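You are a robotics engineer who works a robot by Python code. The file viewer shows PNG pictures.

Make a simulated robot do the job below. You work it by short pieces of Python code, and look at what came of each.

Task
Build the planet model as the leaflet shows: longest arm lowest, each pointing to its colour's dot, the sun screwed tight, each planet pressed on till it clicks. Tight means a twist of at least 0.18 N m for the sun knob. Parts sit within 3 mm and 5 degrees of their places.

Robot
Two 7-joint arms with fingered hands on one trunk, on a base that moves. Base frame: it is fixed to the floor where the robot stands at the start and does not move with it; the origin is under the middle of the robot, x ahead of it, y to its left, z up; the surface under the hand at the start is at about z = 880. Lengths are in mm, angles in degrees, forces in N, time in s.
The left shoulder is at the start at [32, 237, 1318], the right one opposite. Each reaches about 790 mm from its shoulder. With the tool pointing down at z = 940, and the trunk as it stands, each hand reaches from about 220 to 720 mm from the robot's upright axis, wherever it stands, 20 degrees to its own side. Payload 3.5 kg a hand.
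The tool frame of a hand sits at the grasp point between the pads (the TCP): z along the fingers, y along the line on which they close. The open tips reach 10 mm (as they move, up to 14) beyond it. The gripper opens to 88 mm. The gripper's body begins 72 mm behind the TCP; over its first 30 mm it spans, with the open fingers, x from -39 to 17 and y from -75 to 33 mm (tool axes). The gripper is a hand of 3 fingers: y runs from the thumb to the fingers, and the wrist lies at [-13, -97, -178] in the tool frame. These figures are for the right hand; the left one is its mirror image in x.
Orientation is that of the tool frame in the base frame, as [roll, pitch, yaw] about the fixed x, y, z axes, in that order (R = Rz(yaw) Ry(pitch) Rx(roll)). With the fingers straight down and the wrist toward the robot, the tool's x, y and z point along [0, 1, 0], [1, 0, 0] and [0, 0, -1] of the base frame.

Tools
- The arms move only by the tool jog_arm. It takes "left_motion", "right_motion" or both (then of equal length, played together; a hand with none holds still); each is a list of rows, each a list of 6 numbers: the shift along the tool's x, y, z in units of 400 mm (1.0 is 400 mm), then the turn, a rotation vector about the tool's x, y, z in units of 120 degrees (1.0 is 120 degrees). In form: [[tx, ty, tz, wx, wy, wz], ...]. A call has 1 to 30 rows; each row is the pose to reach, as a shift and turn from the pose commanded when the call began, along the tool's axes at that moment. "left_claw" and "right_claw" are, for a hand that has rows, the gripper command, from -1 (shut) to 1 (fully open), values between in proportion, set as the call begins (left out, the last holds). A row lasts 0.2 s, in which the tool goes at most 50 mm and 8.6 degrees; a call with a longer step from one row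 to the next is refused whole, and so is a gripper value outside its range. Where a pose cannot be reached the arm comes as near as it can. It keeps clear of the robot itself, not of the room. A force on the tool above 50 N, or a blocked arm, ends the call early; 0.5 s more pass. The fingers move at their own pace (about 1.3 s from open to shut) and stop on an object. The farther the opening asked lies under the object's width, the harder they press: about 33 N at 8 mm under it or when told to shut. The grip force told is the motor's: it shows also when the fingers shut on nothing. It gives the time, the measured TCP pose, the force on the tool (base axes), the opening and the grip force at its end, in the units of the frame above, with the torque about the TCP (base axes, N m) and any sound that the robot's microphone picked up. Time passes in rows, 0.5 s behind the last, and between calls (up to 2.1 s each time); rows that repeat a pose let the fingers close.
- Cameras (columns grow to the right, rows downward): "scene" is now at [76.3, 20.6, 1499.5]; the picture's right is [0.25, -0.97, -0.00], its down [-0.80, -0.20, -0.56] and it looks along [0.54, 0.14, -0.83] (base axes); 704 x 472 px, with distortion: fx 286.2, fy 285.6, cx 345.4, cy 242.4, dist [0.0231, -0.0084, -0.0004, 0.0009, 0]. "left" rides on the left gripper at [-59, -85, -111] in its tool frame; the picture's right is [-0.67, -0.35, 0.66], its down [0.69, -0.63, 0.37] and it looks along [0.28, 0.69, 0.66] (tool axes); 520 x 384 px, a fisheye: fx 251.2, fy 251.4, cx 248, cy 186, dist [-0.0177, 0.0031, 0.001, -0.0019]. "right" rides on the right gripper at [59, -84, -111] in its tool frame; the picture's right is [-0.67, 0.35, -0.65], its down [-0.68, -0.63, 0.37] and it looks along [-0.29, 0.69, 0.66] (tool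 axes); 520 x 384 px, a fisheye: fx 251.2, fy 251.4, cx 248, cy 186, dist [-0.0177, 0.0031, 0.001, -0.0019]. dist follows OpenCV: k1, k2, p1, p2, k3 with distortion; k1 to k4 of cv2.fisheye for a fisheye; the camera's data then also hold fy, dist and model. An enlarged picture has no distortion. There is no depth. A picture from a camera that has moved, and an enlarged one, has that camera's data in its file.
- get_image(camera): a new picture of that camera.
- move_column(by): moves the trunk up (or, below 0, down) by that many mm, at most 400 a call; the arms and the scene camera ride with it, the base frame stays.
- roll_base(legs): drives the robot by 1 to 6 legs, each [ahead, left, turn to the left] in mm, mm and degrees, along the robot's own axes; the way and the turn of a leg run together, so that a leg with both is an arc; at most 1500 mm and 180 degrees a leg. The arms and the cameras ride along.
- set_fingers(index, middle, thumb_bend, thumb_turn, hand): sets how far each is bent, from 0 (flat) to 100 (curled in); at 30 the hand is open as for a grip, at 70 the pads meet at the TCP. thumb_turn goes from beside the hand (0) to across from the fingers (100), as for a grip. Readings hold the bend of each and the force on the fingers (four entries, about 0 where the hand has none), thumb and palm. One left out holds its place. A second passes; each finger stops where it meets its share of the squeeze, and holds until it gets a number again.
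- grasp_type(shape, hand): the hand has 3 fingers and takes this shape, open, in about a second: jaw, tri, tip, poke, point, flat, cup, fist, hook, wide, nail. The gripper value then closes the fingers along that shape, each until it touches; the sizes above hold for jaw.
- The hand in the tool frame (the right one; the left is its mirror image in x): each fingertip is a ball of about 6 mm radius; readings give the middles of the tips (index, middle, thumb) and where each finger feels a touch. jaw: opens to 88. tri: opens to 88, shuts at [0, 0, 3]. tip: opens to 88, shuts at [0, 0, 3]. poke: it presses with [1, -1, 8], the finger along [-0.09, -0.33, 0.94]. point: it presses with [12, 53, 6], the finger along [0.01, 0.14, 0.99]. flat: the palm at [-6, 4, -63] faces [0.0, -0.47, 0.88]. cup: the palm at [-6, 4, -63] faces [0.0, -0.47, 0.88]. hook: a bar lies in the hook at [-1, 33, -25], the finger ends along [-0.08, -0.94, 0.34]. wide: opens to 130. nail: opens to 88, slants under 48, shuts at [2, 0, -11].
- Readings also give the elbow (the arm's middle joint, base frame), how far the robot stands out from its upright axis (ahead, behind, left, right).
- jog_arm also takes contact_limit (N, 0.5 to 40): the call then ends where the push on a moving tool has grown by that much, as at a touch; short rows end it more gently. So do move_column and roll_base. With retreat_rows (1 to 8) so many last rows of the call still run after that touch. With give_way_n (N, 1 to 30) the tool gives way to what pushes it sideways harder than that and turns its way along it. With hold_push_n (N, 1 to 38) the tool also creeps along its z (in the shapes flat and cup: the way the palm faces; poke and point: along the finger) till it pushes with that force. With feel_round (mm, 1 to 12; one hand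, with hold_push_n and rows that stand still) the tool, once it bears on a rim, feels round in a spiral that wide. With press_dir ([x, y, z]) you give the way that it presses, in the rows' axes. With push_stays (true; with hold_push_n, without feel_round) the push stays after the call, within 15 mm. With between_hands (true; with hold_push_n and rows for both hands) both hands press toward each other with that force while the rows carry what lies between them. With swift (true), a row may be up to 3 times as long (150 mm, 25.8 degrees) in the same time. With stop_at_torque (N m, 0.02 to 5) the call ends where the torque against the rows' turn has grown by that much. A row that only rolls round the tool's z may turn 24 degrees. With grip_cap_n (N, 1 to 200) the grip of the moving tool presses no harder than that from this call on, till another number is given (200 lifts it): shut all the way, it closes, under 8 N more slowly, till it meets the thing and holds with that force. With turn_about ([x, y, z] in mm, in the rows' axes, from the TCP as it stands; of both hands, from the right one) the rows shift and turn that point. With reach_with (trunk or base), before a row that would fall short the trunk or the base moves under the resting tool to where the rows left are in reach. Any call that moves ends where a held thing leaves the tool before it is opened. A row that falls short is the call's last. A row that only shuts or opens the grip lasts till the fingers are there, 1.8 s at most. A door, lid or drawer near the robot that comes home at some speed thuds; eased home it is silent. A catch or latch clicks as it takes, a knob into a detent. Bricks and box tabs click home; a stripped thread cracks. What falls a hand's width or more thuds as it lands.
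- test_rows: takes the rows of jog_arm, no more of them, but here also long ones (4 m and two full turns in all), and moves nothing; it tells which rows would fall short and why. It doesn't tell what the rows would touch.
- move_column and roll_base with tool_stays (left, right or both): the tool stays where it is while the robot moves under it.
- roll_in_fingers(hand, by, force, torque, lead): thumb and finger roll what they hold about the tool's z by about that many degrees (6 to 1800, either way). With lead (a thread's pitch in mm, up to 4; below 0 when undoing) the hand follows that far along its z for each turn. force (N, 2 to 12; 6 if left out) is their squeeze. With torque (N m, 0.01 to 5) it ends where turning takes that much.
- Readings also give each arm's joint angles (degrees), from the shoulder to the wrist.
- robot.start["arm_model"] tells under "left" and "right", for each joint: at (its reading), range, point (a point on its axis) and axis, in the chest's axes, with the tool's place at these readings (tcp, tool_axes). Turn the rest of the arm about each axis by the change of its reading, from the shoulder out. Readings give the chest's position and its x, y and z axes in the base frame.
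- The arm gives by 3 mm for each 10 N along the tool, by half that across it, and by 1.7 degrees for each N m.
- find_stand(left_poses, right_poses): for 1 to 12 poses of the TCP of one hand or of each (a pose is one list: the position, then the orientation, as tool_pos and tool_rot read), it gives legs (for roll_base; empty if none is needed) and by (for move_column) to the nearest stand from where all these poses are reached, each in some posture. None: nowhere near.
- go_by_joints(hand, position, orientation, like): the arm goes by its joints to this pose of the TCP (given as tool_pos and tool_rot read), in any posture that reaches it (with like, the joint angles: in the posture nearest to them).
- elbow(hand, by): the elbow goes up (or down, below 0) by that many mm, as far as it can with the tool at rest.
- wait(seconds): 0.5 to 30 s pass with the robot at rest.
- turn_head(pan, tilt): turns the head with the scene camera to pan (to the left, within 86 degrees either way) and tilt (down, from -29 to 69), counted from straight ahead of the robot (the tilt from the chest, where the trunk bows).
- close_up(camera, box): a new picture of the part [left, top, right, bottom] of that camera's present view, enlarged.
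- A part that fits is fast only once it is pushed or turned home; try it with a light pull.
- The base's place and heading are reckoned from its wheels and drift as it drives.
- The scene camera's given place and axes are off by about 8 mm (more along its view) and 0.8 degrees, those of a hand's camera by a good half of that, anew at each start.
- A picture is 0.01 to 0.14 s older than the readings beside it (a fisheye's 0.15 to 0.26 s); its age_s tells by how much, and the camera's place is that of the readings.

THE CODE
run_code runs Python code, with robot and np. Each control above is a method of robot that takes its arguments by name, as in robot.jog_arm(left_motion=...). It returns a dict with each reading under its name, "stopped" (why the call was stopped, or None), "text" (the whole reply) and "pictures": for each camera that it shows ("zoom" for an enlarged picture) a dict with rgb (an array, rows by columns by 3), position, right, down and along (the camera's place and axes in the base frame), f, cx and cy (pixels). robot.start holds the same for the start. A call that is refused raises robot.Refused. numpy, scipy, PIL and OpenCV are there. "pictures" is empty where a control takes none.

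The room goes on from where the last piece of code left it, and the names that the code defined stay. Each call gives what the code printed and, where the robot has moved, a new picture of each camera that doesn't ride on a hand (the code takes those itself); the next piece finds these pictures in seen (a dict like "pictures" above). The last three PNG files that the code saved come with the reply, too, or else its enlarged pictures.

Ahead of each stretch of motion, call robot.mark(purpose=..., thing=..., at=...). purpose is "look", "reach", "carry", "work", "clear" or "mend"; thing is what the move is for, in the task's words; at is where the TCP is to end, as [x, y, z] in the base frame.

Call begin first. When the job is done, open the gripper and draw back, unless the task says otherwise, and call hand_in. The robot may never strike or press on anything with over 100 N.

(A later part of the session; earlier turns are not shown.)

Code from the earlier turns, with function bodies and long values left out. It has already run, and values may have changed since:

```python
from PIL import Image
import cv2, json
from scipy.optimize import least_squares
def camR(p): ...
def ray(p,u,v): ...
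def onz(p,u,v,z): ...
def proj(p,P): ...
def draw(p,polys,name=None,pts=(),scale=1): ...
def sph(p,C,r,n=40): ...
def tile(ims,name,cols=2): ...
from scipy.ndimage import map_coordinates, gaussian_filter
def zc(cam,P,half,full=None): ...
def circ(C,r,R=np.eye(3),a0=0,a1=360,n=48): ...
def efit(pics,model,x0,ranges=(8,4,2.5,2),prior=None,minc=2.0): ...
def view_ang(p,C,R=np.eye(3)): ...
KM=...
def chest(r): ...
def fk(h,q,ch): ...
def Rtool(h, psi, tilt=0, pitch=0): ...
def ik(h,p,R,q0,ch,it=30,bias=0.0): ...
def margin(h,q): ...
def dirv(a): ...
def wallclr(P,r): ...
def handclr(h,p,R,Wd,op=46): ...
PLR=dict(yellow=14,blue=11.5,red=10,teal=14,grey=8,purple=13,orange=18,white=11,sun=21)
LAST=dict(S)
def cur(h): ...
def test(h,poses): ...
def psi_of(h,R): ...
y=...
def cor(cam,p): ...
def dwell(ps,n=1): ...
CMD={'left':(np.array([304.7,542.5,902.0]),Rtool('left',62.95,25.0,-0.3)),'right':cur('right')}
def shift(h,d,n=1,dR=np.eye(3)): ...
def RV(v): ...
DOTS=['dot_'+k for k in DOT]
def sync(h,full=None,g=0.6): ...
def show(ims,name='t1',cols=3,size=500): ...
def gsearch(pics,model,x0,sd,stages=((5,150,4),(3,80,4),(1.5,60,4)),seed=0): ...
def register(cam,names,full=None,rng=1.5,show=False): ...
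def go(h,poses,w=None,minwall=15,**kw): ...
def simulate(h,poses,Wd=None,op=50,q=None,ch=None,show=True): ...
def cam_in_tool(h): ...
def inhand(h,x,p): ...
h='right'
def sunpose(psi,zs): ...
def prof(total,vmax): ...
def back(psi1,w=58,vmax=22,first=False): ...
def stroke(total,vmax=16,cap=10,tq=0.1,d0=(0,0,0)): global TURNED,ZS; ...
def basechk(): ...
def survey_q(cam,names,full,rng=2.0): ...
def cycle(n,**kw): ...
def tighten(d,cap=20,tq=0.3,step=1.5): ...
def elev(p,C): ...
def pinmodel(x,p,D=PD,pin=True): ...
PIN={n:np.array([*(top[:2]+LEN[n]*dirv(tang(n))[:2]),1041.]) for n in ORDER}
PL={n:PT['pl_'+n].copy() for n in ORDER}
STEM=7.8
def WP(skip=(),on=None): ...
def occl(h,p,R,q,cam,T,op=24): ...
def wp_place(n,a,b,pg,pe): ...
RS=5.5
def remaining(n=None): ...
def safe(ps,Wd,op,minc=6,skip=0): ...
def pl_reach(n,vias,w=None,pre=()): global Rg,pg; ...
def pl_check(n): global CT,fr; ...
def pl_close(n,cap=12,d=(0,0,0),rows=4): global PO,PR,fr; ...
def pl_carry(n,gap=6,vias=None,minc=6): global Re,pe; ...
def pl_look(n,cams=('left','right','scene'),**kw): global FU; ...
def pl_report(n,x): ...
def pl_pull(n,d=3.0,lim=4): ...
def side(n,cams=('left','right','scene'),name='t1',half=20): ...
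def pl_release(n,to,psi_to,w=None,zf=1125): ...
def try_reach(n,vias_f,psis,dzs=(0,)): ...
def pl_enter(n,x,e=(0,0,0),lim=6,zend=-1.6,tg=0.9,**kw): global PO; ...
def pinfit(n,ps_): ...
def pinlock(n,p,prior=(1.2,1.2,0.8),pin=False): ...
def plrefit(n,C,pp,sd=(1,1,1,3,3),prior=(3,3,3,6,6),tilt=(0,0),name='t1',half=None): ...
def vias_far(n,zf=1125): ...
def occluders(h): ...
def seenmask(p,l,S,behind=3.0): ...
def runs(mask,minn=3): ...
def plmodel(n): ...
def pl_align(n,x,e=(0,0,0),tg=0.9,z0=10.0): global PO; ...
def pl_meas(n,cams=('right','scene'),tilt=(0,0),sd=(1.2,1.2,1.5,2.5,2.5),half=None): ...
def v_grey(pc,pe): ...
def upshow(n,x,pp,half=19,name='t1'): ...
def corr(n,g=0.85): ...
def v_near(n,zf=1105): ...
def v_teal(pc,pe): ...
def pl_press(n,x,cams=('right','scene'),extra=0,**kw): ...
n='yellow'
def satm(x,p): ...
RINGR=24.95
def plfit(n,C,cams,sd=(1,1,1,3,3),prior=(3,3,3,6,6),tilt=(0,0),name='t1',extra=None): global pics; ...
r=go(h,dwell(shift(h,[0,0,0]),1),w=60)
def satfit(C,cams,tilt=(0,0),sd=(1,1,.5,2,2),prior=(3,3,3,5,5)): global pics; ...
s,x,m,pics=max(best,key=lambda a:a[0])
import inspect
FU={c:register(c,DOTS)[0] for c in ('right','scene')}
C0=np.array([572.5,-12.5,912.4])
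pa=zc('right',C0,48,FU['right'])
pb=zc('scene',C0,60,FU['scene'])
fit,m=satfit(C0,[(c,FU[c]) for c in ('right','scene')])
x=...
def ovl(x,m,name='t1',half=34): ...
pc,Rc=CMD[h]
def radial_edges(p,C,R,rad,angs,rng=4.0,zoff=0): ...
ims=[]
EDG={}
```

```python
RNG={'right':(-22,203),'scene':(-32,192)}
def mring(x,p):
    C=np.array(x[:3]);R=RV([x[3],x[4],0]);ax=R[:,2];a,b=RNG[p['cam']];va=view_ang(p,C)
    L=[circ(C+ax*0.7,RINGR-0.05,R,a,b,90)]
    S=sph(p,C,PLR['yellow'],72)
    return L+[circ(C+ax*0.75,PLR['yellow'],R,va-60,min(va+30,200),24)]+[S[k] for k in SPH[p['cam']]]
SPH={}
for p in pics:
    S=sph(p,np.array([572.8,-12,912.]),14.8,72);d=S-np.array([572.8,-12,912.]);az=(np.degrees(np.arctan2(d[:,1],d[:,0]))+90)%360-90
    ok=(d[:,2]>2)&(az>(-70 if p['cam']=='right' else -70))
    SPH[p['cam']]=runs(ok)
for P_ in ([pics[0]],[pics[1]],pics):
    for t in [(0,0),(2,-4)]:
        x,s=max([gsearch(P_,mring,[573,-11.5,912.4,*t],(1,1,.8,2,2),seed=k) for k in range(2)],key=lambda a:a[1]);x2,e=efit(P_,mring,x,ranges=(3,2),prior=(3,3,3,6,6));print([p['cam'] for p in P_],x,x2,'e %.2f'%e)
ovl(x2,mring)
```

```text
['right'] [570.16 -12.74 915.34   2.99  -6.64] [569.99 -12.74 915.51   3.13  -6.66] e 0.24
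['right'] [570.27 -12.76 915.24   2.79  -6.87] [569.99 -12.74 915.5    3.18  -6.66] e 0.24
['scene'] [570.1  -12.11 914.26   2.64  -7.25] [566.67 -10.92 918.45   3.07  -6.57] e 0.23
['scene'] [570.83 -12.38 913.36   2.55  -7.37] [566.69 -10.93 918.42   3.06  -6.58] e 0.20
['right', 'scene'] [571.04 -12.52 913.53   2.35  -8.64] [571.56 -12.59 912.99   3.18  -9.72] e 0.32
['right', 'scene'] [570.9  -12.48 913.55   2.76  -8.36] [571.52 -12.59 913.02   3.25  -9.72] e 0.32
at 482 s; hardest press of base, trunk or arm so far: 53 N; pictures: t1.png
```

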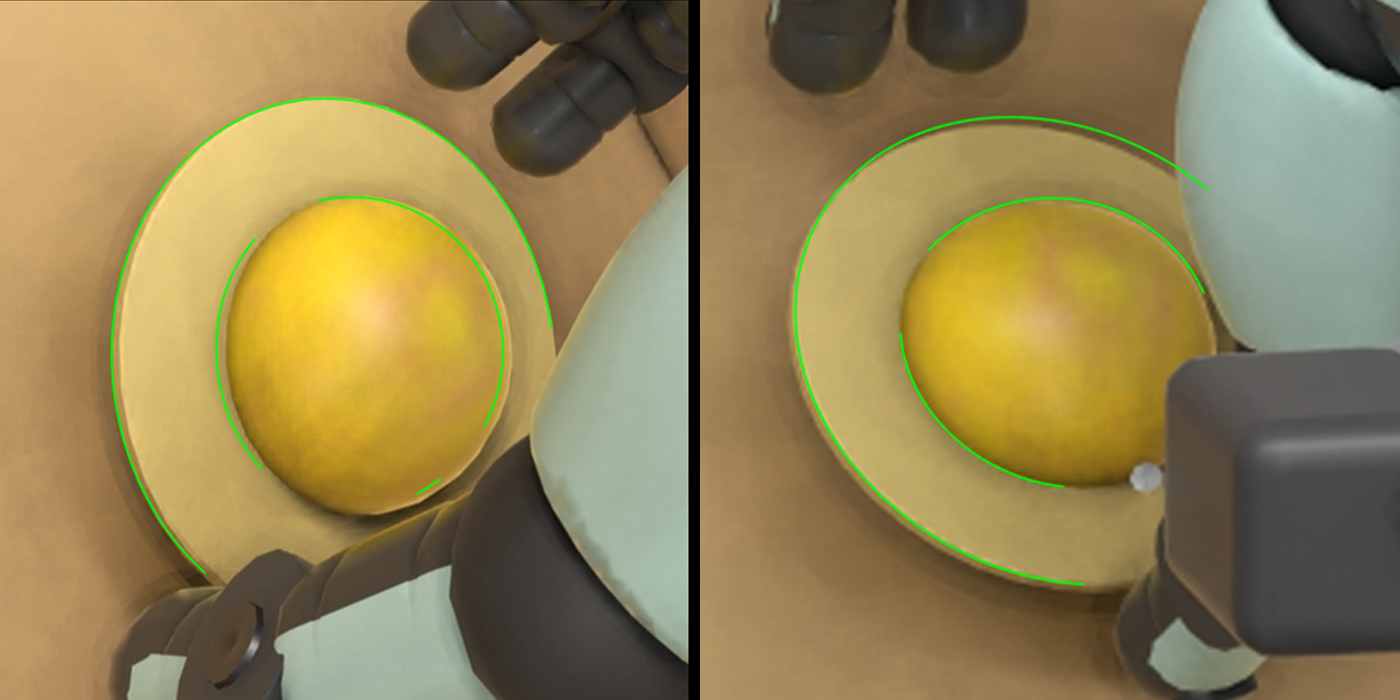

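```python
def mr_only(x,p):
    C=np.array(x[:3]);R=RV([x[3],x[4],0]);a,b=RNG[p['cam']]
    return [circ(C,x[5] if len(x)>5 else RINGR-0.05,R,a,b,90)]
# ring alone from traced points
def ringres(y,P_):
    o=[]
    C=y[:3];R=RV([y[3],y[4],0])
    for p in P_:
        e=EDG[p['cam']];a=np.arange(0,360,4);a=(a+90)%360-90;ok=(e[:,2]>5)&(a>RNG[p['cam']][0])&(a<RNG[p['cam']][1])
        for uv in e[ok,:2]:
            d=ray(p,*uv);d=np.array(d).ravel();t=((C-p['position'])@R[:,2])/(d@R[:,2]);o.append(np.linalg.norm(p['position']+t*d-C)-(y[5] if len(y)>5 else 24.9))
    return np.array(o)
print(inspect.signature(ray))
for P_,y0 in (([pics[0]],[573,-11.5,913,0,0]),([pics[1]],[573,-11.5,913,0,0]),(pics,[573,-11.5,913,0,0]),(pics,[573,-11.5,913,0,0,25])):
    r=least_squares(ringres,y0,args=(P_,),loss='soft_l1',f_scale=0.1);print([p['cam'] for p in P_],r.x,np.median(np.abs(r.fun)).round(3),len(r.fun))
y=r.x
x2,e=efit(pics,mr_only,y,ranges=(3,2),prior=(3,3,3,6,6,2));print(x2,e)
def mball(x,p):
    S=sph(p,np.array(x[:3]),x[3],72);return [S[k] for k in SPH[p['cam']]]
xb,s=gsearch(pics,mball,[573,-12,912.5,14.8],(1,1,1,.2));xb,e=efit(pics,mball,xb,ranges=(3,2),prior=(3,3,3,1));print(xb,e)
ovl(x2,lambda x,p:mr_only(x,p)+mball(xb,p))
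```

```text
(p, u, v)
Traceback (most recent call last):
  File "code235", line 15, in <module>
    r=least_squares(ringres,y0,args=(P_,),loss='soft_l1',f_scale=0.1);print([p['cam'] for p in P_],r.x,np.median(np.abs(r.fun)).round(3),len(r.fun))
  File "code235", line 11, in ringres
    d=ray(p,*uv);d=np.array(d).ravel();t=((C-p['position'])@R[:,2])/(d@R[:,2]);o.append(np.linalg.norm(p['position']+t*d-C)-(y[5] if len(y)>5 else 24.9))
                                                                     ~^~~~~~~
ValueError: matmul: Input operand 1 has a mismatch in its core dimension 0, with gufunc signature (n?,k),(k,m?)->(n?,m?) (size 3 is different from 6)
at 482 s; hardest press of base, trunk or arm so far: 53 N; pictures: none, as the robot has not moved
```

```python
def ringres(y,P_):
    o=[]
    C=y[:3];R=RV([y[3],y[4],0])
    for p in P_:
        e=EDG[p['cam']];a=np.arange(0,360,4);a=(a+90)%360-90;ok=(e[:,2]>5)&(a>RNG[p['cam']][0])&(a<RNG[p['cam']][1])
        for uv in e[ok,:2]:
            o_,d=ray(p,*uv);t=((C-o_)@R[:,2])/(d@R[:,2]);o.append(np.linalg.norm(o_+t*d-C)-(y[5] if len(y)>5 else 24.9))
    return np.array(o)
for P_,y0 in (([pics[0]],[573,-11.5,913,0,0]),([pics[1]],[573,-11.5,913,0,0]),(pics,[573,-11.5,913,0,0]),(pics,[573,-11.5,913,0,0,25])):
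    r=least_squares(ringres,y0,args=(P_,),loss='soft_l1',f_scale=0.1);print([p['cam'] for p in P_],r.x,np.median(np.abs(r.fun)).round(3),len(r.fun))
y=r.x
x2,e=efit(pics,mr_only,y,ranges=(3,2),prior=(3,3,3,6,6,2));print(x2,e)
def mball(x,p):
    S=sph(p,np.array(x[:3]),x[3],72);return [S[k] for k in SPH[p['cam']]]
xb,s=gsearch(pics,mball,[573,-12,912.5,14.8],(1,1,1,.2));xb,e=efit(pics,mball,xb,ranges=(3,2),prior=(3,3,3,1));print(xb,e)
ovl(x2,lambda x,p:mr_only(x,p)+mball(xb,p))
```

```text
['right'] [571.05 -12.7  914.54   4.34  -7.36] 0.026 46
['scene'] [568.26 -11.46 917.01   3.46  -6.95] 0.035 52
['right', 'scene'] [572.64 -12.56 911.7    5.54  -7.96] 0.182 98
['right', 'scene'] [572.32 -12.02 912.13   5.89  -9.98  24.35] 0.187 98
[571.7  -12.36 912.72   4.05  -8.48  24.66] 0.29926501574535896
[569.15 -12.37 915.51  15.  ] 0.3198413263838602
at 482 s; hardest press of base, trunk or arm so far: 53 N; pictures: t1.png
```

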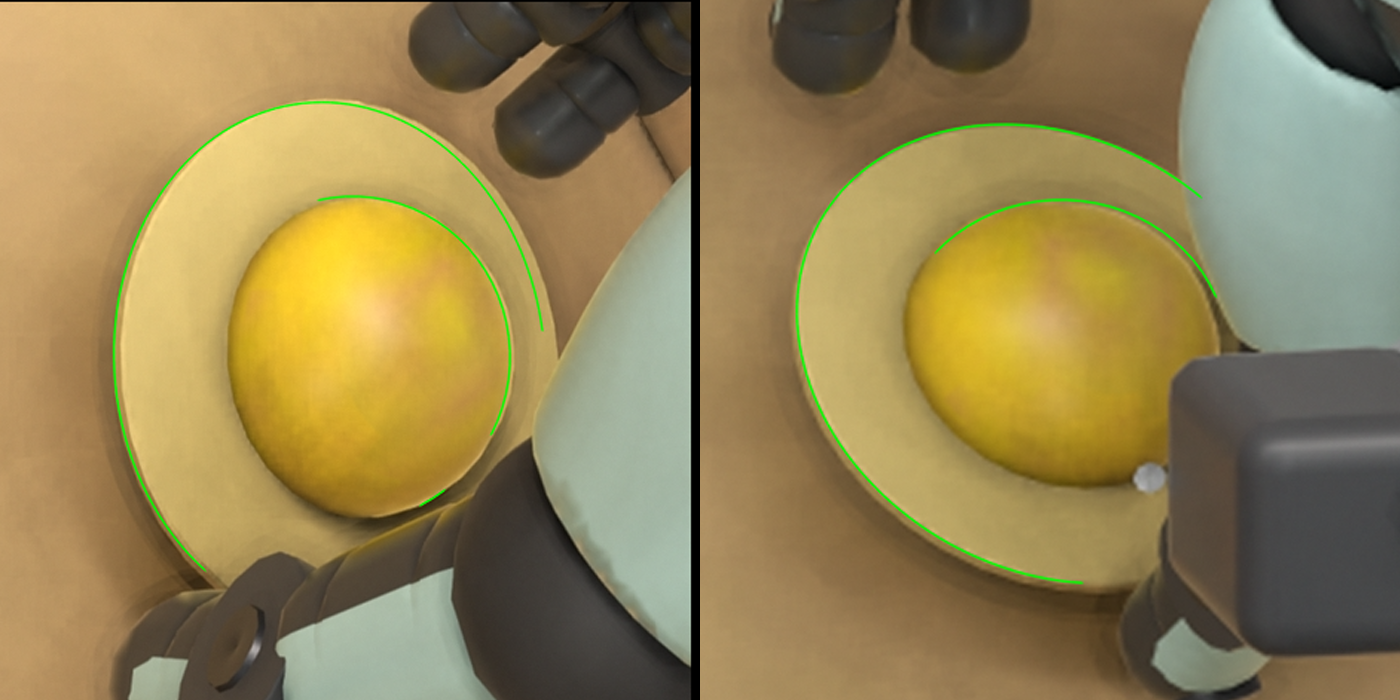

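```python
Cy=np.array([571.2,-12.6,912.4]);ty=np.array([3.6,-6.9,0])
pc,Rc=CMD[h];Rg=RV(ty)@Rtool(h,25);POF=np.array([-2.2,-1.2,-0.3]);pg=Cy-Rg@POF
print(pc,pg,psi_of(h,Rg))
ps=[(pc+(pg-pc)*np.array([a,a,b]),RV(ty*b)@Rtool(h,25)) for a,b in ((0.6,0.3),(0.9,0.7),(1,1))]
q,o=simulate(h,ps,WP([n]),op=59)
print(test(h,ps)['text'][:200])
robot.mark(purpose='mend',thing='yellow planet',at=[float(v) for v in pg.round()])
r=go(h,dwell(ps),contact_limit=3)
FU={c:register(c,DOTS)[0] for c in ('right','scene')}
pics=[zc(c,Cy-[0,0,5],36,FU[c]) for c in ('right','scene')]
for P_ in ([pics[0]],[pics[1]]):
    x,s=gsearch(P_,mr_only,[571.4,-12.6,913.2,3.6,-6.9],(1,1,.5,1,1));x2,e=efit(P_,mr_only,x,ranges=(3,2),prior=(3,3,.7,6,6));print(P_[0]['cam'],x2,'e %.2f'%e)
    if P_[0]['cam']=='right': print('in hand',inhand(h,[*x2,0],cor(h,FU[h]))[0],inhand(h,[*x2,0],cor(h,FU[h]))[1][:,2])
show([p['rgb'] for p in pics],'t1',2,700)
```

```text
[574.23  -9.48 915.24] [571.38 -10.09 912.28] [24.98  0.35  7.77]
sim right 3 rows err 0.3 margin 45 elbowwall 99 clr 72 q [ 26.  22. -25.  83.  45. -61.  20.] elbow [ 207. -193. 1067.]
test: every row is in reach
right fingertips at the last pose, as now bent (base frame): [[602.0, 11.0, 913.0], [608.0, -2.0, 913.0], [538.0, -24.0, 904.0]]
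every row is in reach
right fingertips at the last pose, as now bent (base frame): [[602.0, 11.0, 913.0], [608.0, -2.0, 913.0], [538.0, -24.0, 904.0]]
t=483.3 right [572.3  -9.  911.9] psi/tilt/pitch [24.73  0.5   7.9 ] F [0.3, 1.1, 0.1] T [0.03, -0.02, -0.02] w 58.8 g 0.1 stop: None
   q [25.7, 22.2, -24.4, 83.8, 44.6, -60.7, 19.9] elbow [205.1, -192.6, 1068.5] wall 100
   meas-cmd [ 0.92  1.09 -0.38] [ 0.19 -0.05 -0.22] ff [0.0, 0.0, 0.0, 0.0, 0.1, 0.1]
reg right world [-0.89  0.8  -0.78] [-0.32 -0.25 -0.05] 2 max 1.1
reg scene world [-0.09 -0.12  0.03] [-0.01  0.02  0.01] 6 max 0.4
right [569.86 -12.28 914.79   3.69  -7.19] e 0.17
in hand [-2.62 -1.57 -3.91] [ 0.   -0.01 -1.  ]
scene [570.89 -12.39 913.67   3.35  -7.42] e 0.21
at 483 s; hardest press of base, trunk or arm so far: 53 N; pictures: scene, t1.png
```

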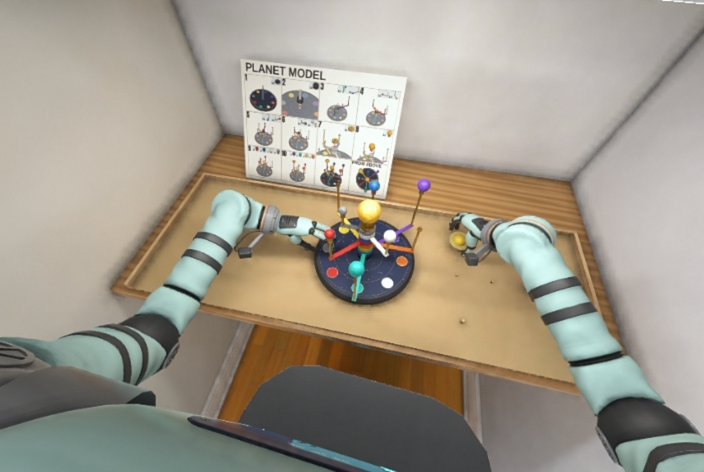

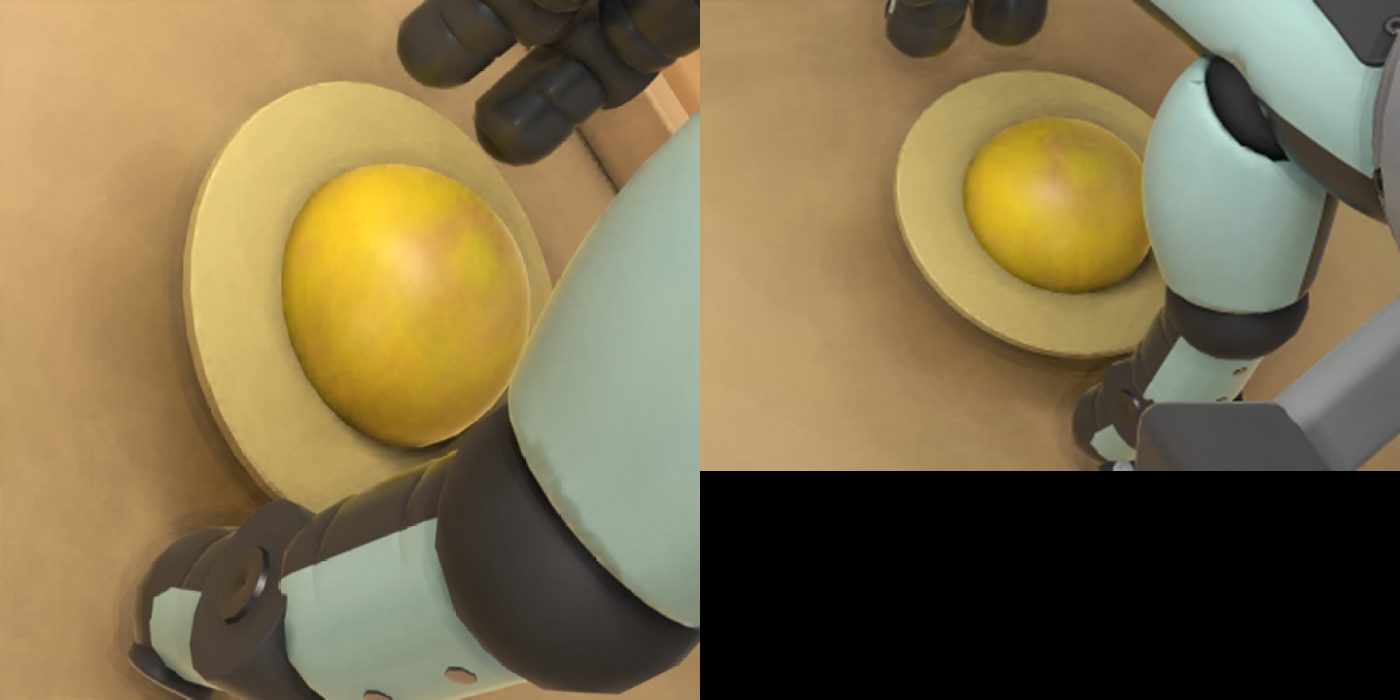

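```python
sync('right',FU['right'],0.3)
r=go(h,dwell(shift(h,[0.3,-0.2,0.3]),5),w=0,grip_cap_n=11);print(r[h+'_fingertips'],r[h+'_touch'],r.get(h+'_mean force'))
FU={c:register(c,DOTS)[0] for c in ('right','scene')}
pics=[zc(c,Cy-[0,0,5],36,FU[c]) for c in ('right','scene')]
for P_ in ([pics[0]],[pics[1]]):
    x,s=gsearch(P_,mr_only,[571.,-12.4,913.6,3.6,-7],(1,1,.5,2,2));x2,e=efit(P_,mr_only,x,ranges=(3,2),prior=(3,3,.7,6,6));print(P_[0]['cam'],x2,'e %.2f'%e)
    if P_[0]['cam']=='right': print('in hand',inhand(h,[*x2,0],cor(h,FU[h]))[0],inhand(h,[*x2,0],cor(h,FU[h]))[1][:,2])
show([p['rgb'] for p in pics],'t1',2,700)
```

```text
sync right cam [-0.57  1.33 -1.01] tool [ 0.92  1.09 -0.38] rot [ 0.13  0.04 -0.3 ]
t=485.5 right [572.2  -9.  911.7] psi/tilt/pitch [24.73  0.5   7.9 ] F [-0.1, 0.1, -0.5] T [0.01, 0.0, 0.0] w 13.8 g 0.0 stop: stopped in row 6 (right hand): the held thing left the tool; the commanded pose is now the measured one
   q [25.7, 22.2, -24.4, 83.8, 44.6, -60.7, 20.0] elbow [205.1, -192.6, 1068.5] wall 100
   meas-cmd [0. 0. 0.] [0. 0. 0.] ff [0.0, 0.0, 0.0, 0.0, 0.0, 0.1]
Traceback (most recent call last):
  File "code238", line 2, in <module>
    r=go(h,dwell(shift(h,[0.3,-0.2,0.3]),5),w=0,grip_cap_n=11);print(r[h+'_fingertips'],r[h+'_touch'],r.get(h+'_mean force'))
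                                                                                        ~^^^^^^^^^^^^
KeyError: 'right_touch'
at 486 s; hardest press of base, trunk or arm so far: 53 N; pictures: scene
```

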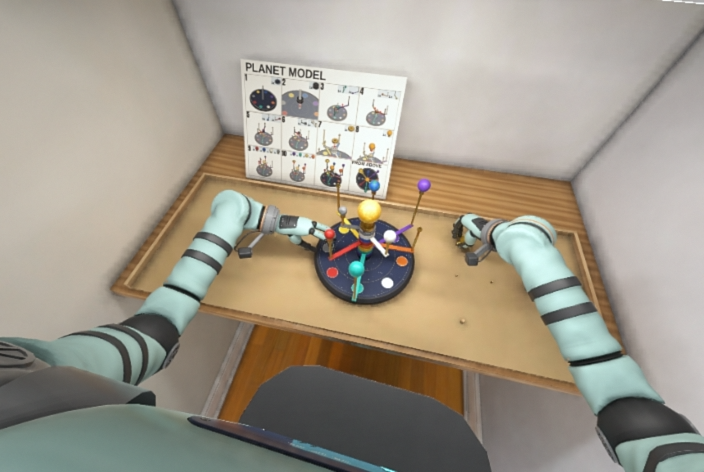

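```python
print(LAST['text'])
FU={c:register(c,DOTS)[0] for c in ('right','scene')}
pa=zc('right',Cy,60,FU['right']);pb=zc('scene',Cy,70,FU['scene'])
show([pa['rgb'],pb['rgb']],'t1',2,750)
show([FU['right']['rgb'],FU['scene']['rgb']],'t2',2,750)
```

```text
clock: 485.5
left_tool_pos: [458.0, 300.7, 933.1]
left_tool_rot: [146.1, 0.3, 9.9]
left_force: [-1.2, -0.4, 0.2]
left_mean force: [-0.21, -0.26, -0.07]
left_torque: [-0.01, -0.01, -0.01]
left_gripper_width: 37.4
left_finger_force: 0.0
left_shape: jaw
left_bend: [52.0, 53.0, 53.0, 100.0]
left_finger forces: [0.1, 0.0, 0.0, 0.0, 0.0, 0.0]
left_fingertips: [[-6.1, 24.9, 3.7], [8.9, 24.5, 3.3], [-0.2, -25.2, 3.0]]
left_joint angles: [14.5, 21.2, -1.9, 79.1, 120.3, -95.1, -55.1]
left_elbow: [152.4, 482.5, 1048.6]
right_tool_pos: [572.2, -9.0, 911.7]
right_tool_rot: [172.1, -0.5, 114.8]
right_force: [-0.1, 0.1, -0.5]
right_mean force: [0.26, 0.08, 0.02]
right_torque: [0.01, 0.0, 0.0]
right_gripper_width: 13.8
right_finger_force: 0.0
right_shape: jaw
right_bend: [65.0, 63.0, 64.0, 100.0]
right_finger forces: [0.0, 0.0, 0.0, 0.0, 0.0, 0.1]
right_fingertips: [[5.1, 11.6, 3.0], [-9.4, 14.2, 2.9], [-0.5, -13.4, 2.7]]
right_joint angles: [25.7, 22.2, -24.4, 83.8, 44.6, -60.7, 20.0]
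right_elbow: [205.1, -192.6, 1068.5]
right joints allow a turn about the tool's z of: [70.0, -90.0]
trunk travel left (down, up): [-384.0, 70.0]
robot x, y, heading: [29.8, 135.1, 0.1]
stands out: [587.0, 255.0, 405.0, 404.0]
chest position: [9.6, 138.4, 1310.3]
chest axes: [[0.9999, -0.0002, -0.0162], [0.0002, 1.0, -0.0003], [0.0162, 0.0003, 0.9999]]
head pan, tilt: [14.2, 54.9]
hardest press of base, trunk or arm so far: 53 N
stops so far: 1
stopped in row 6 (right hand): the held thing left the tool; the commanded pose is now the measured one
reg right world [-0.61  0.27 -0.69] [-0.08 -0.13 -0.09] 2 max 0.3
reg scene world [-0.06 -0.12  0.02] [-0.01  0.02  0.  ] 6 max 0.4
at 486 s; hardest press of base, trunk or arm so far: 53 N; pictures: t1.png, t2.png
```

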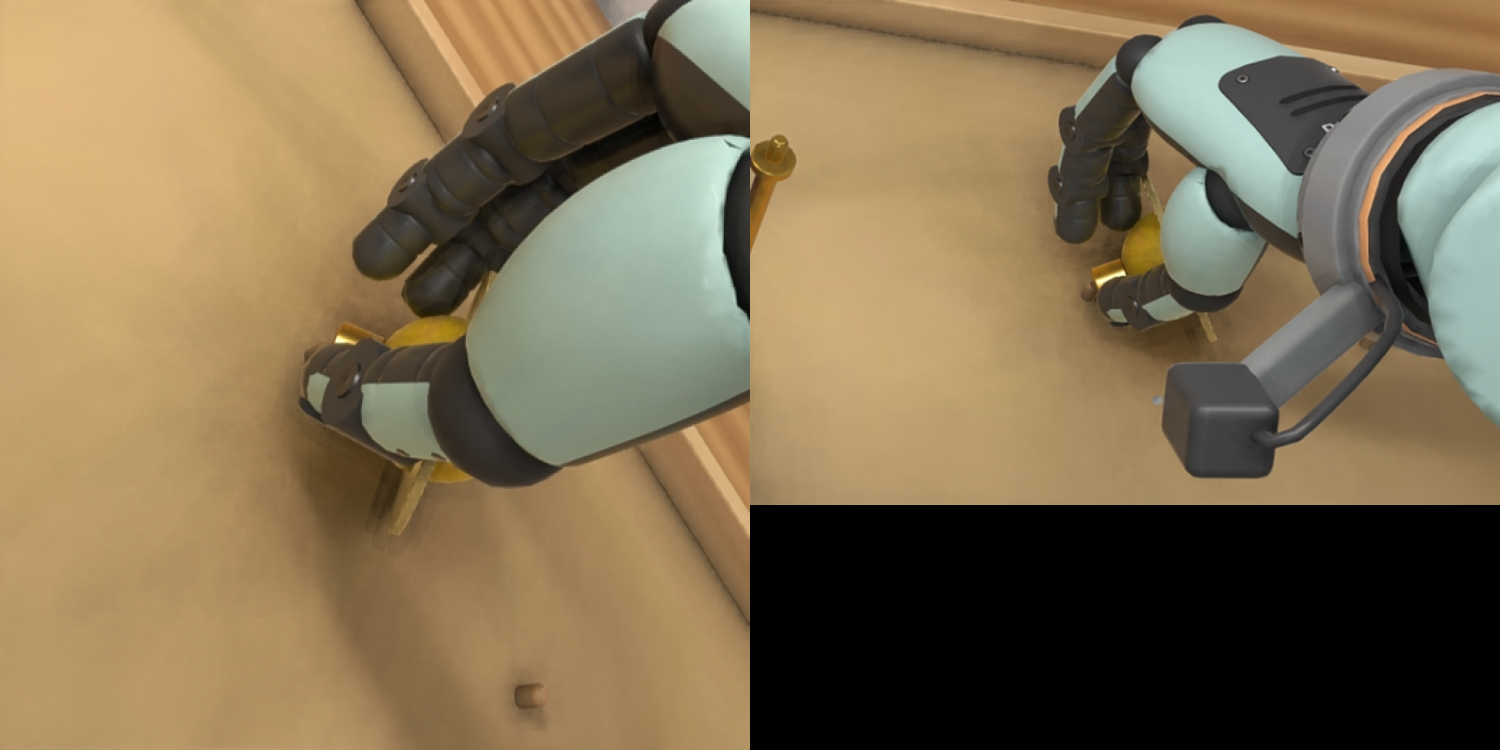

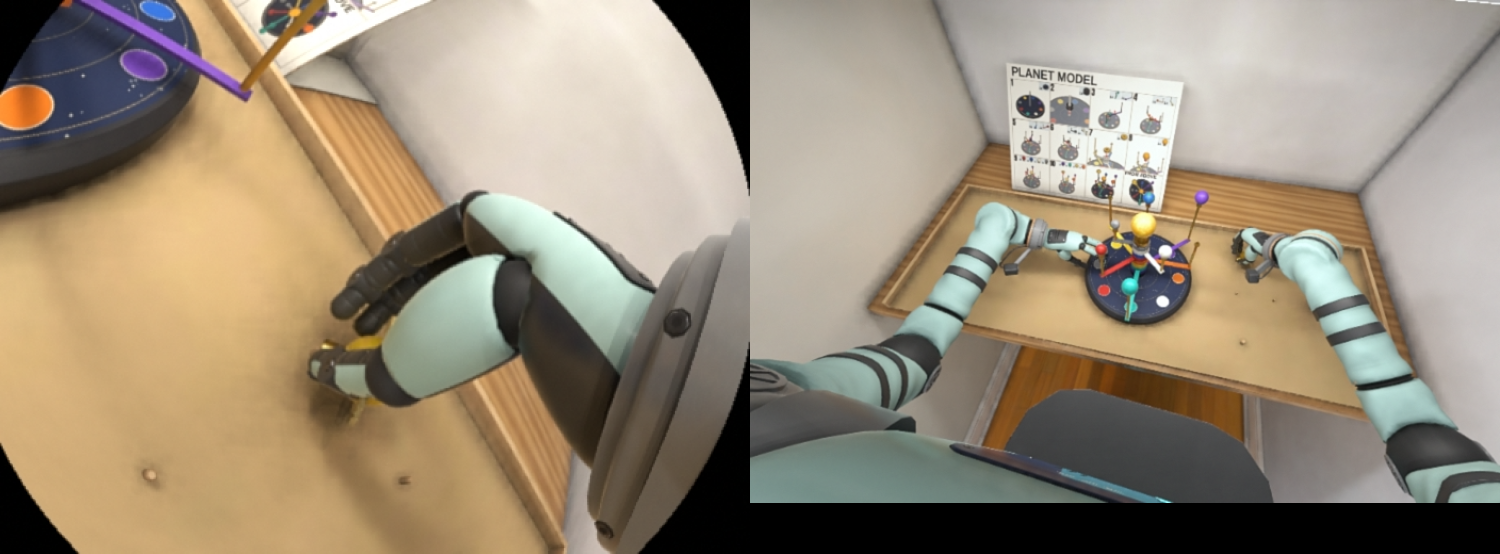

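```python
OLDP=pics
def toolview(p,x0,yr=(-70,70),zr=(-80,25),s=5):
    Rc=camR(p);pt,Rt=cam_in_tool('right')
    Y,Z=np.meshgrid(np.arange(yr[0],yr[1],1/s),np.arange(zr[0],zr[1],1/s));P=np.stack([np.full(Y.shape,x0),Y,Z],-1).reshape(-1,3)
    Wp=np.array(p['position'])+(P-pt)@Rt@Rc.T;uv=proj(p,Wp).reshape(*Y.shape,2).astype(np.float32)
    im=cv2.remap(p['rgb'],uv[...,0],uv[...,1],cv2.INTER_CUBIC);im=(255*(im/255.)**0.6).astype(np.uint8)
    for y in range(yr[0],yr[1],10): cv2.line(im,((y-yr[0])*s,0),((y-yr[0])*s,im.shape[0]),(0,0,255) if y==0 else (120,120,255),1);cv2.putText(im,str(y),((y-yr[0])*s+2,10),0,0.35,(255,0,0))
    for z in range(zr[0],zr[1],10): cv2.line(im,(0,(z-zr[0])*s),(im.shape[1],(z-zr[0])*s),(0,0,255) if z==0 else (120,120,255),1);cv2.putText(im,str(z),(2,(z-zr[0])*s+10),0,0.35,(255,0,0))
    return im
pnow=zc('right',CMD[h][0]+[0,0,25],75,FU['right'])
tile([toolview(OLDP[0],4.7),toolview(OLDP[0],0),toolview(pnow,5),toolview(pnow,0)],'t1',2)
print(RS,STEM,RINGR,PLR)
```

```text
5.5 7.8 24.95 {'yellow': 14.8, 'blue': 11.9, 'red': 9.85, 'teal': 13.5, 'grey': 8.97, 'purple': 13.4, 'orange': 18.95, 'white': 11.5, 'sun': 22.9}
at 486 s; hardest press of base, trunk or arm so far: 53 N; pictures: t1.png
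```

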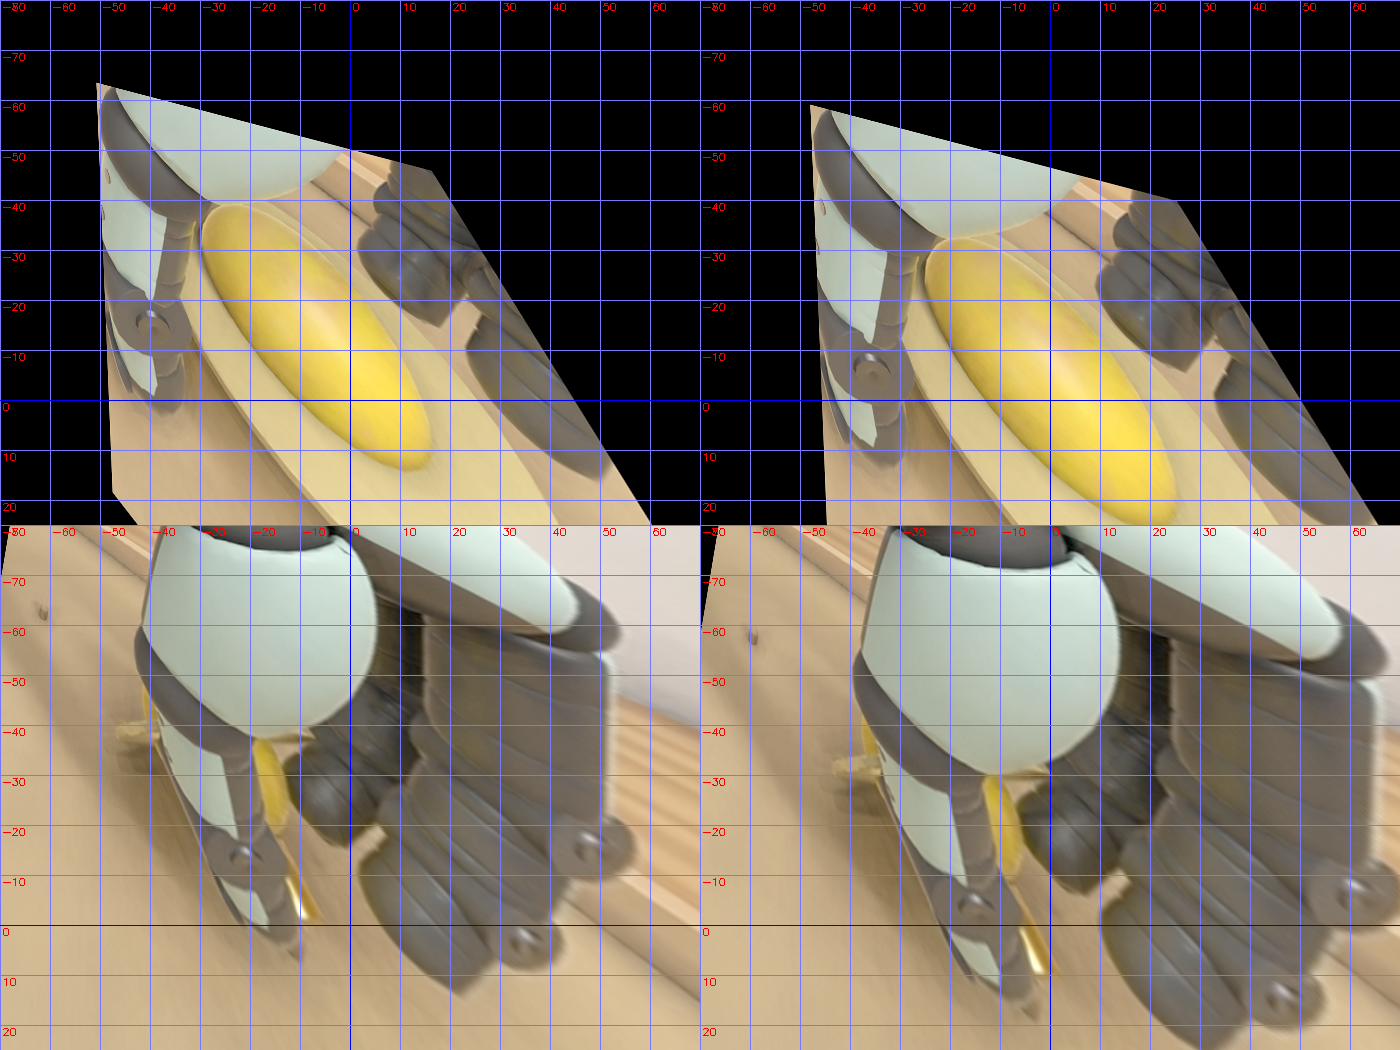

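```python
Cg=np.array([582,-28,908.])
pa=zc('right',Cg,40,FU['right']);pb=zc('scene',Cg,40,FU['scene']);pics=[pa,pb]
def grid(p,s):
    im=cv2.resize(p['rgb'],None,fx=s,fy=s,interpolation=cv2.INTER_CUBIC);im=(255*(im/255.)**0.75).astype(np.uint8)
    for u in range(0,p['rgb'].shape[1],50): cv2.putText(im,str(u),(int(u*s),10),0,0.35,(255,0,0));cv2.line(im,(int(u*s),0),(int(u*s),16),(255,0,0))
    for v in range(0,p['rgb'].shape[0],50): cv2.putText(im,str(v),(0,int(v*s)),0,0.35,(255,0,0));cv2.line(im,(0,int(v*s)),(16,int(v*s)),(255,0,0))
    return im
tile([grid(pa,1.5),grid(pb,1.5)],'t1',2);print(pa['rgb'].shape,pb['rgb'].shape)
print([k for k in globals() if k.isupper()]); print(PL)
```

```text
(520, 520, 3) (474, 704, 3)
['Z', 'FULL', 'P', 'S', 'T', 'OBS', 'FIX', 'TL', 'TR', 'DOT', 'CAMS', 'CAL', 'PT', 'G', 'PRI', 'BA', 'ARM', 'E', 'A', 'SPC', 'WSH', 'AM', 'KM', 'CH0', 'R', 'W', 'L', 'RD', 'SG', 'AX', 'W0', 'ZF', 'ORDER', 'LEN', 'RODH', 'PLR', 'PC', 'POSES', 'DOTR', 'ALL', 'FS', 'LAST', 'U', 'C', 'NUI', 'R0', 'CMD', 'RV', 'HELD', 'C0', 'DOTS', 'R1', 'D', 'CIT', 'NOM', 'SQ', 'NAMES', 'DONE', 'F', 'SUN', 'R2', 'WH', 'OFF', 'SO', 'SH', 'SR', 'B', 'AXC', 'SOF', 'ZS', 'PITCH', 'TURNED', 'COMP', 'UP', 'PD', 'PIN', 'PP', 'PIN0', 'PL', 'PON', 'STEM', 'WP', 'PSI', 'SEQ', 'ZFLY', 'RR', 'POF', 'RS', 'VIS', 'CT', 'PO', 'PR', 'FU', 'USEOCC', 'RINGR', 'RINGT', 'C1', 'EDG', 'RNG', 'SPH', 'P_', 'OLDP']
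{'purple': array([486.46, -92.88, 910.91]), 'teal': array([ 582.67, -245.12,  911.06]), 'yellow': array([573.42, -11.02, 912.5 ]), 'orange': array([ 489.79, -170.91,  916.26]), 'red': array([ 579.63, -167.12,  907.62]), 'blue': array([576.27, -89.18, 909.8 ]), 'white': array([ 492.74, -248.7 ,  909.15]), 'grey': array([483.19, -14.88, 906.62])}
at 486 s; hardest press of base, trunk or arm so far: 53 N; pictures: none, as the robot has not moved
```

View t1.png

```text
The path t1.png is not an absolute path, it should start with `/`. Maybe you meant /t1.png?
```

```python
tile([grid(pa,1.5),grid(pb,1.5)],'t3',2)
import os;print(os.getcwd())
```

```text
/workdir/runs/start0
at 486 s; hardest press of base, trunk or arm so far: 53 N; pictures: none, as the robot has not moved
```

```python
Image.fromarray(grid(pa,1.5)).save('t1.png');Image.fromarray(grid(pb,1.5)).save('t2.png')
```

```text
at 486 s; hardest press of base, trunk or arm so far: 53 N; pictures: t1.png, t2.png
```

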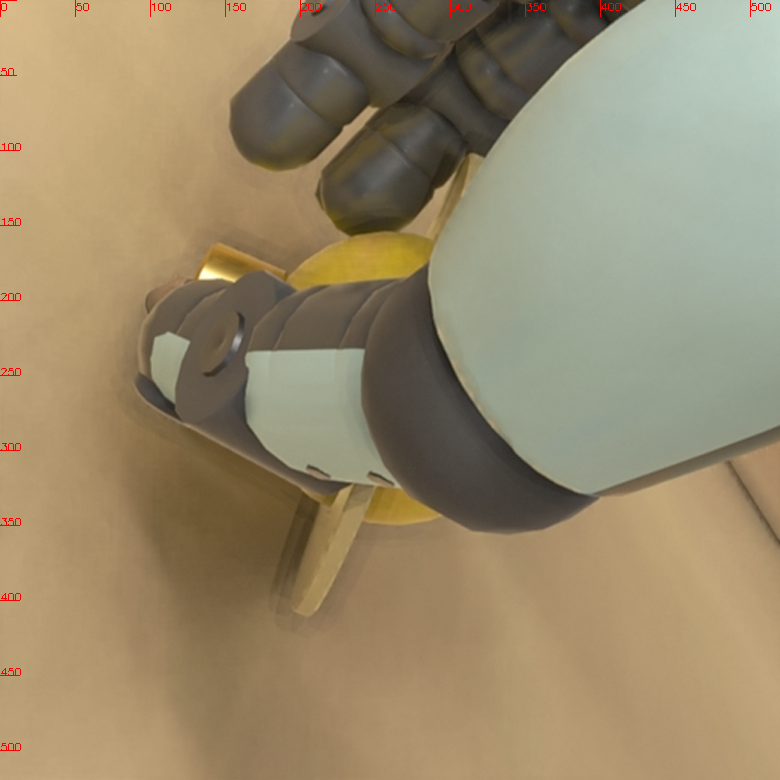

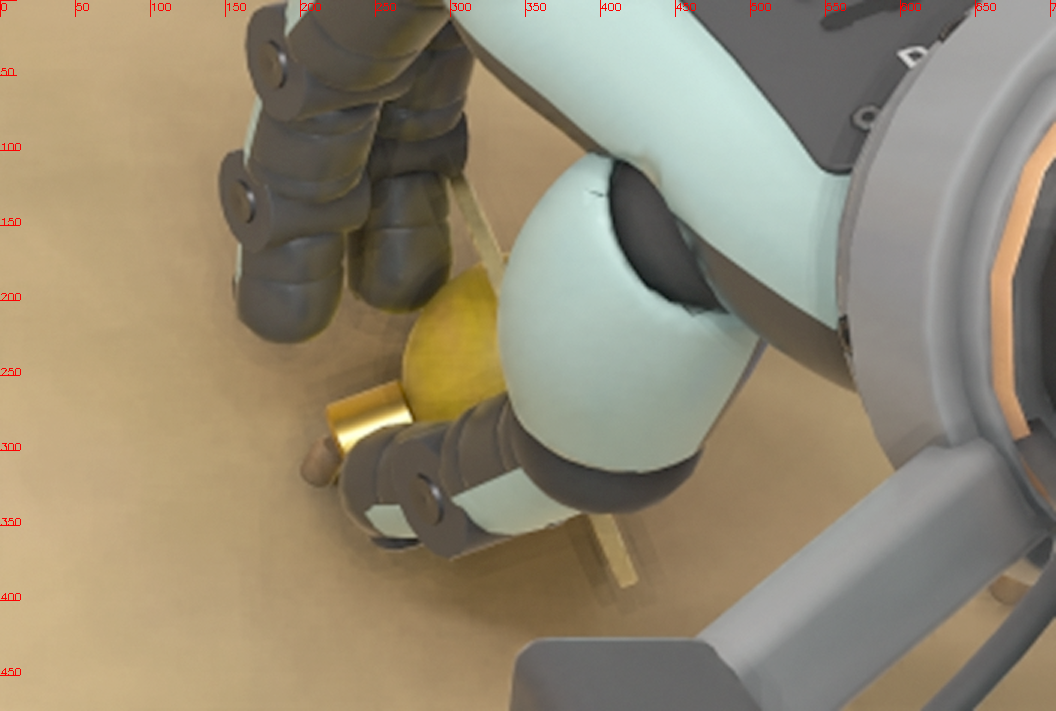

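```python
def tri2(obs):
    A=np.zeros((3,3));b=np.zeros(3);Rr=[]
    for p,uv in obs:
        o,d=ray(p,*uv);d=d/np.linalg.norm(d);M=np.eye(3)-np.outer(d,d);A+=M;b+=M@o;Rr.append((o,M))
    X=np.linalg.solve(A,b);return X,[round(float(np.linalg.norm(M@(X-o))),2) for o,M in Rr]
s=1.5
def pl_through(p,a,b):
    o,d1=ray(p,a[0]/s,a[1]/s);_,d2=ray(p,b[0]/s,b[1]/s);d1/=np.linalg.norm(d1);d2/=np.linalg.norm(d2)
    nrm=np.cross(d1,d2);nrm/=np.linalg.norm(nrm);m=(d1+d2);m/=np.linalg.norm(m);half=np.arccos(d1@m)
    return nrm*np.sign(nrm[2]),o+m*24.95/np.sin(half)
print(pl_through(pa,(474,158),(304,613)));print(pl_through(pb,(456,175),(629,584)))
print(onz(pb,(456+629)/2/s,(175+584)/2/s,908.5) if True else 0)
print('peg base',onz(pb,317/s,473/s,890),'peg top',onz(pb,323/s,447/s,895))
```

```text
(array([ 0.28, -0.78,  0.56]), array([577.91, -29.81, 911.53]))
(array([ 0.3 , -0.8 ,  0.51]), array([574.63, -28.5 , 913.49]))
[578.49 -30.21 908.5 ]
peg base [572.94 -10.96 890.  ] peg top [573.01 -10.06 895.  ]
at 486 s; hardest press of base, trunk or arm so far: 53 N; pictures: none, as the robot has not moved
```

```python
ch=chest(LAST);rg=np.random.default_rng(0);Wd=WP(['yellow']);Cp=PIN['yellow']+[0,0,22.6]
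rng_=KM[h]['rng']
def allpost(p,R,ch,N=25):
    out=[]
    for k in range(N):
        q0=np.array([rg.uniform(10,90),rg.uniform(0,80),rg.uniform(-90,40),rg.uniform(30,110),rg.uniform(-150,150),rg.uniform(-140,140),rg.uniform(-150,150)]) if k else np.array(LAST[h+'_joint angles'])
        q,e=ik(h,p,R,q0,ch,40)
        if e<2e-3:
            P=fk(h,q,ch)[2];F=P[3]+np.linspace(0,1,8)[:,None]*(P[5]-P[3]);c=(np.linalg.norm(F[:,None]-Wd[None,:,:3],axis=2)-55-Wd[None,:,3]).min()
            out.append((min(margin(h,q),30)+0.3*min(c,30)+0.3*min(wallclr(P[3],70)[0],40),margin(h,q),c,wallclr(P[3],70)[0],q,P[3]))
    return sorted(out,key=lambda a:-a[0])
for pitch in (-47,47):
    for psi in range(-90,271,20):
        R_=Rtool(h,psi,0,pitch);p_=Cp-R_@np.array([-2.4,-1,3]);o=allpost(p_,R_,ch,12);on=[v for v in o if v[4][5]<0]
        hc=handclr(h,p_,R_,WP(['yellow'])[np.linalg.norm(WP(['yellow'])[:,:2]-Cp[:2],axis=1)>12],28)
        print(pitch,psi,'hand %.0f'%hc,len(o),len(on),('margin %.0f fore %.0f wall %.0f'%on[0][1:4],on[0][4].round(),on[0][5].round()) if on else '')
```

```text
-47 -90 hand 33 0 0 
-47 -70 hand -6 0 0 
-47 -50 hand 1 0 0 
-47 -30 hand 13 0 0 
-47 -10 hand 18 11 9 ('margin 11 fore 17 wall 330', array([  72.,  -12.,  -84.,   57.,   23., -113.,  142.]), array([ 302.,   42., 1197.]))
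-47 10 hand 2 8 5 ('margin 13 fore -18 wall 284', array([ 37., -10., -50.,  76., -33., -67.,  89.]), array([ 226.,   -7., 1081.]))
-47 30 hand -14 10 8 ('margin 33 fore 1 wall 197', array([ 51.,  10., -66.,  84., -16., -54.,  95.]), array([ 295.,  -91., 1125.]))
-47 50 hand -18 9 7 ('margin 33 fore -4 wall 184', array([ 42.,  10., -49.,  82.,  11., -20.,  37.]), array([ 270., -105., 1098.]))
-47 70 hand -3 12 7 ('margin 36 fore 14 wall 170', array([ 52.,  15., -55.,  69., 128., -19., -69.]), array([ 308., -118., 1142.]))
-47 90 hand -5 11 7 ('margin 24 fore -9 wall 241', array([ 57.,   1., -29.,  40., 134., -68., -71.]), array([ 314.,  -47., 1158.]))
-47 110 hand 9 0 0 
-47 130 hand 4 0 0 
-47 150 hand 22 0 0 
-47 170 hand 2 0 0 
-47 190 hand 3 0 0 
-47 210 hand 23 0 0 
-47 230 hand 46 0 0 
-47 250 hand 45 0 0 
-47 270 hand 33 0 0 
47 -90 hand 10 8 7 ('margin 10 fore 124 wall 308', array([ 96.,   0., -97.,  35., 141., -80., 162.]), array([ 345.,   22., 1319.]))
47 -70 hand 11 0 0 
47 -50 hand 24 0 0 
47 -30 hand 40 0 0 
47 -10 hand 54 0 0 
47 10 hand 59 0 0 
47 30 hand 58 0 0 
47 50 hand 54 0 0 
47 70 hand 51 0 0 
47 90 hand 49 0 0 
47 110 hand 49 0 0 
47 130 hand 51 0 0 
47 150 hand 42 0 0 
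47 170 hand 26 10 5 ('margin 2 fore 132 wall 401', array([ 100.,  -21., -108.,   11.,  142.,  -88.,  -93.]), array([ 283.,  112., 1294.]))
47 190 hand 17 11 4 ('margin 16 fore 123 wall 335', array([ 90.,  -7., -75.,  39., 106., -93., -98.]), array([ 330.,   48., 1291.]))
47 210 hand 17 7 2 ('margin 20 fore 116 wall 305', array([  85.,   -3.,  -67.,   47.,   99.,  -96., -116.]), array([ 341.,   19., 1273.]))
47 230 hand 15 9 2 ('margin 20 fore 109 wall 296', array([  77.,   -3.,  -52.,   49.,   90., -104., -137.]), array([ 337.,    9., 1242.]))
47 250 hand 10 8 2 ('margin 9 fore 105 wall 311', array([  72.,   -9.,  -32.,   45.,   78., -113., -163.]), array([ 323.,   23., 1222.]))
47 270 hand 10 11 4 ('margin 3 fore 119 wall 302', array([ 86.,  -2., -66.,  35., 111., -95., 169.]), array([ 343.,   16., 1279.]))
at 486 s; hardest press of base, trunk or arm so far: 53 N; pictures: none, as the robot has not moved
```

```python
FU['left']=register('left',DOTS)[0]
pl_,Rl_=cur('left');Q=pl_+Rl_@np.array([0,5,-28])
la=zc('left',Q,62,FU['left']);lb=zc('scene',Q,50,FU['scene'])
Image.fromarray(grid(la,1.5)).save('t1.png');Image.fromarray(grid(lb,1.5)).save('t2.png')
```

```text
reg left world [ 0.22 -1.16 -1.43] [ 0.05  0.07 -0.1 ] 5 max 1.6
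at 486 s; hardest press of base, trunk or arm so far: 53 N; pictures: t1.png, t2.png
```

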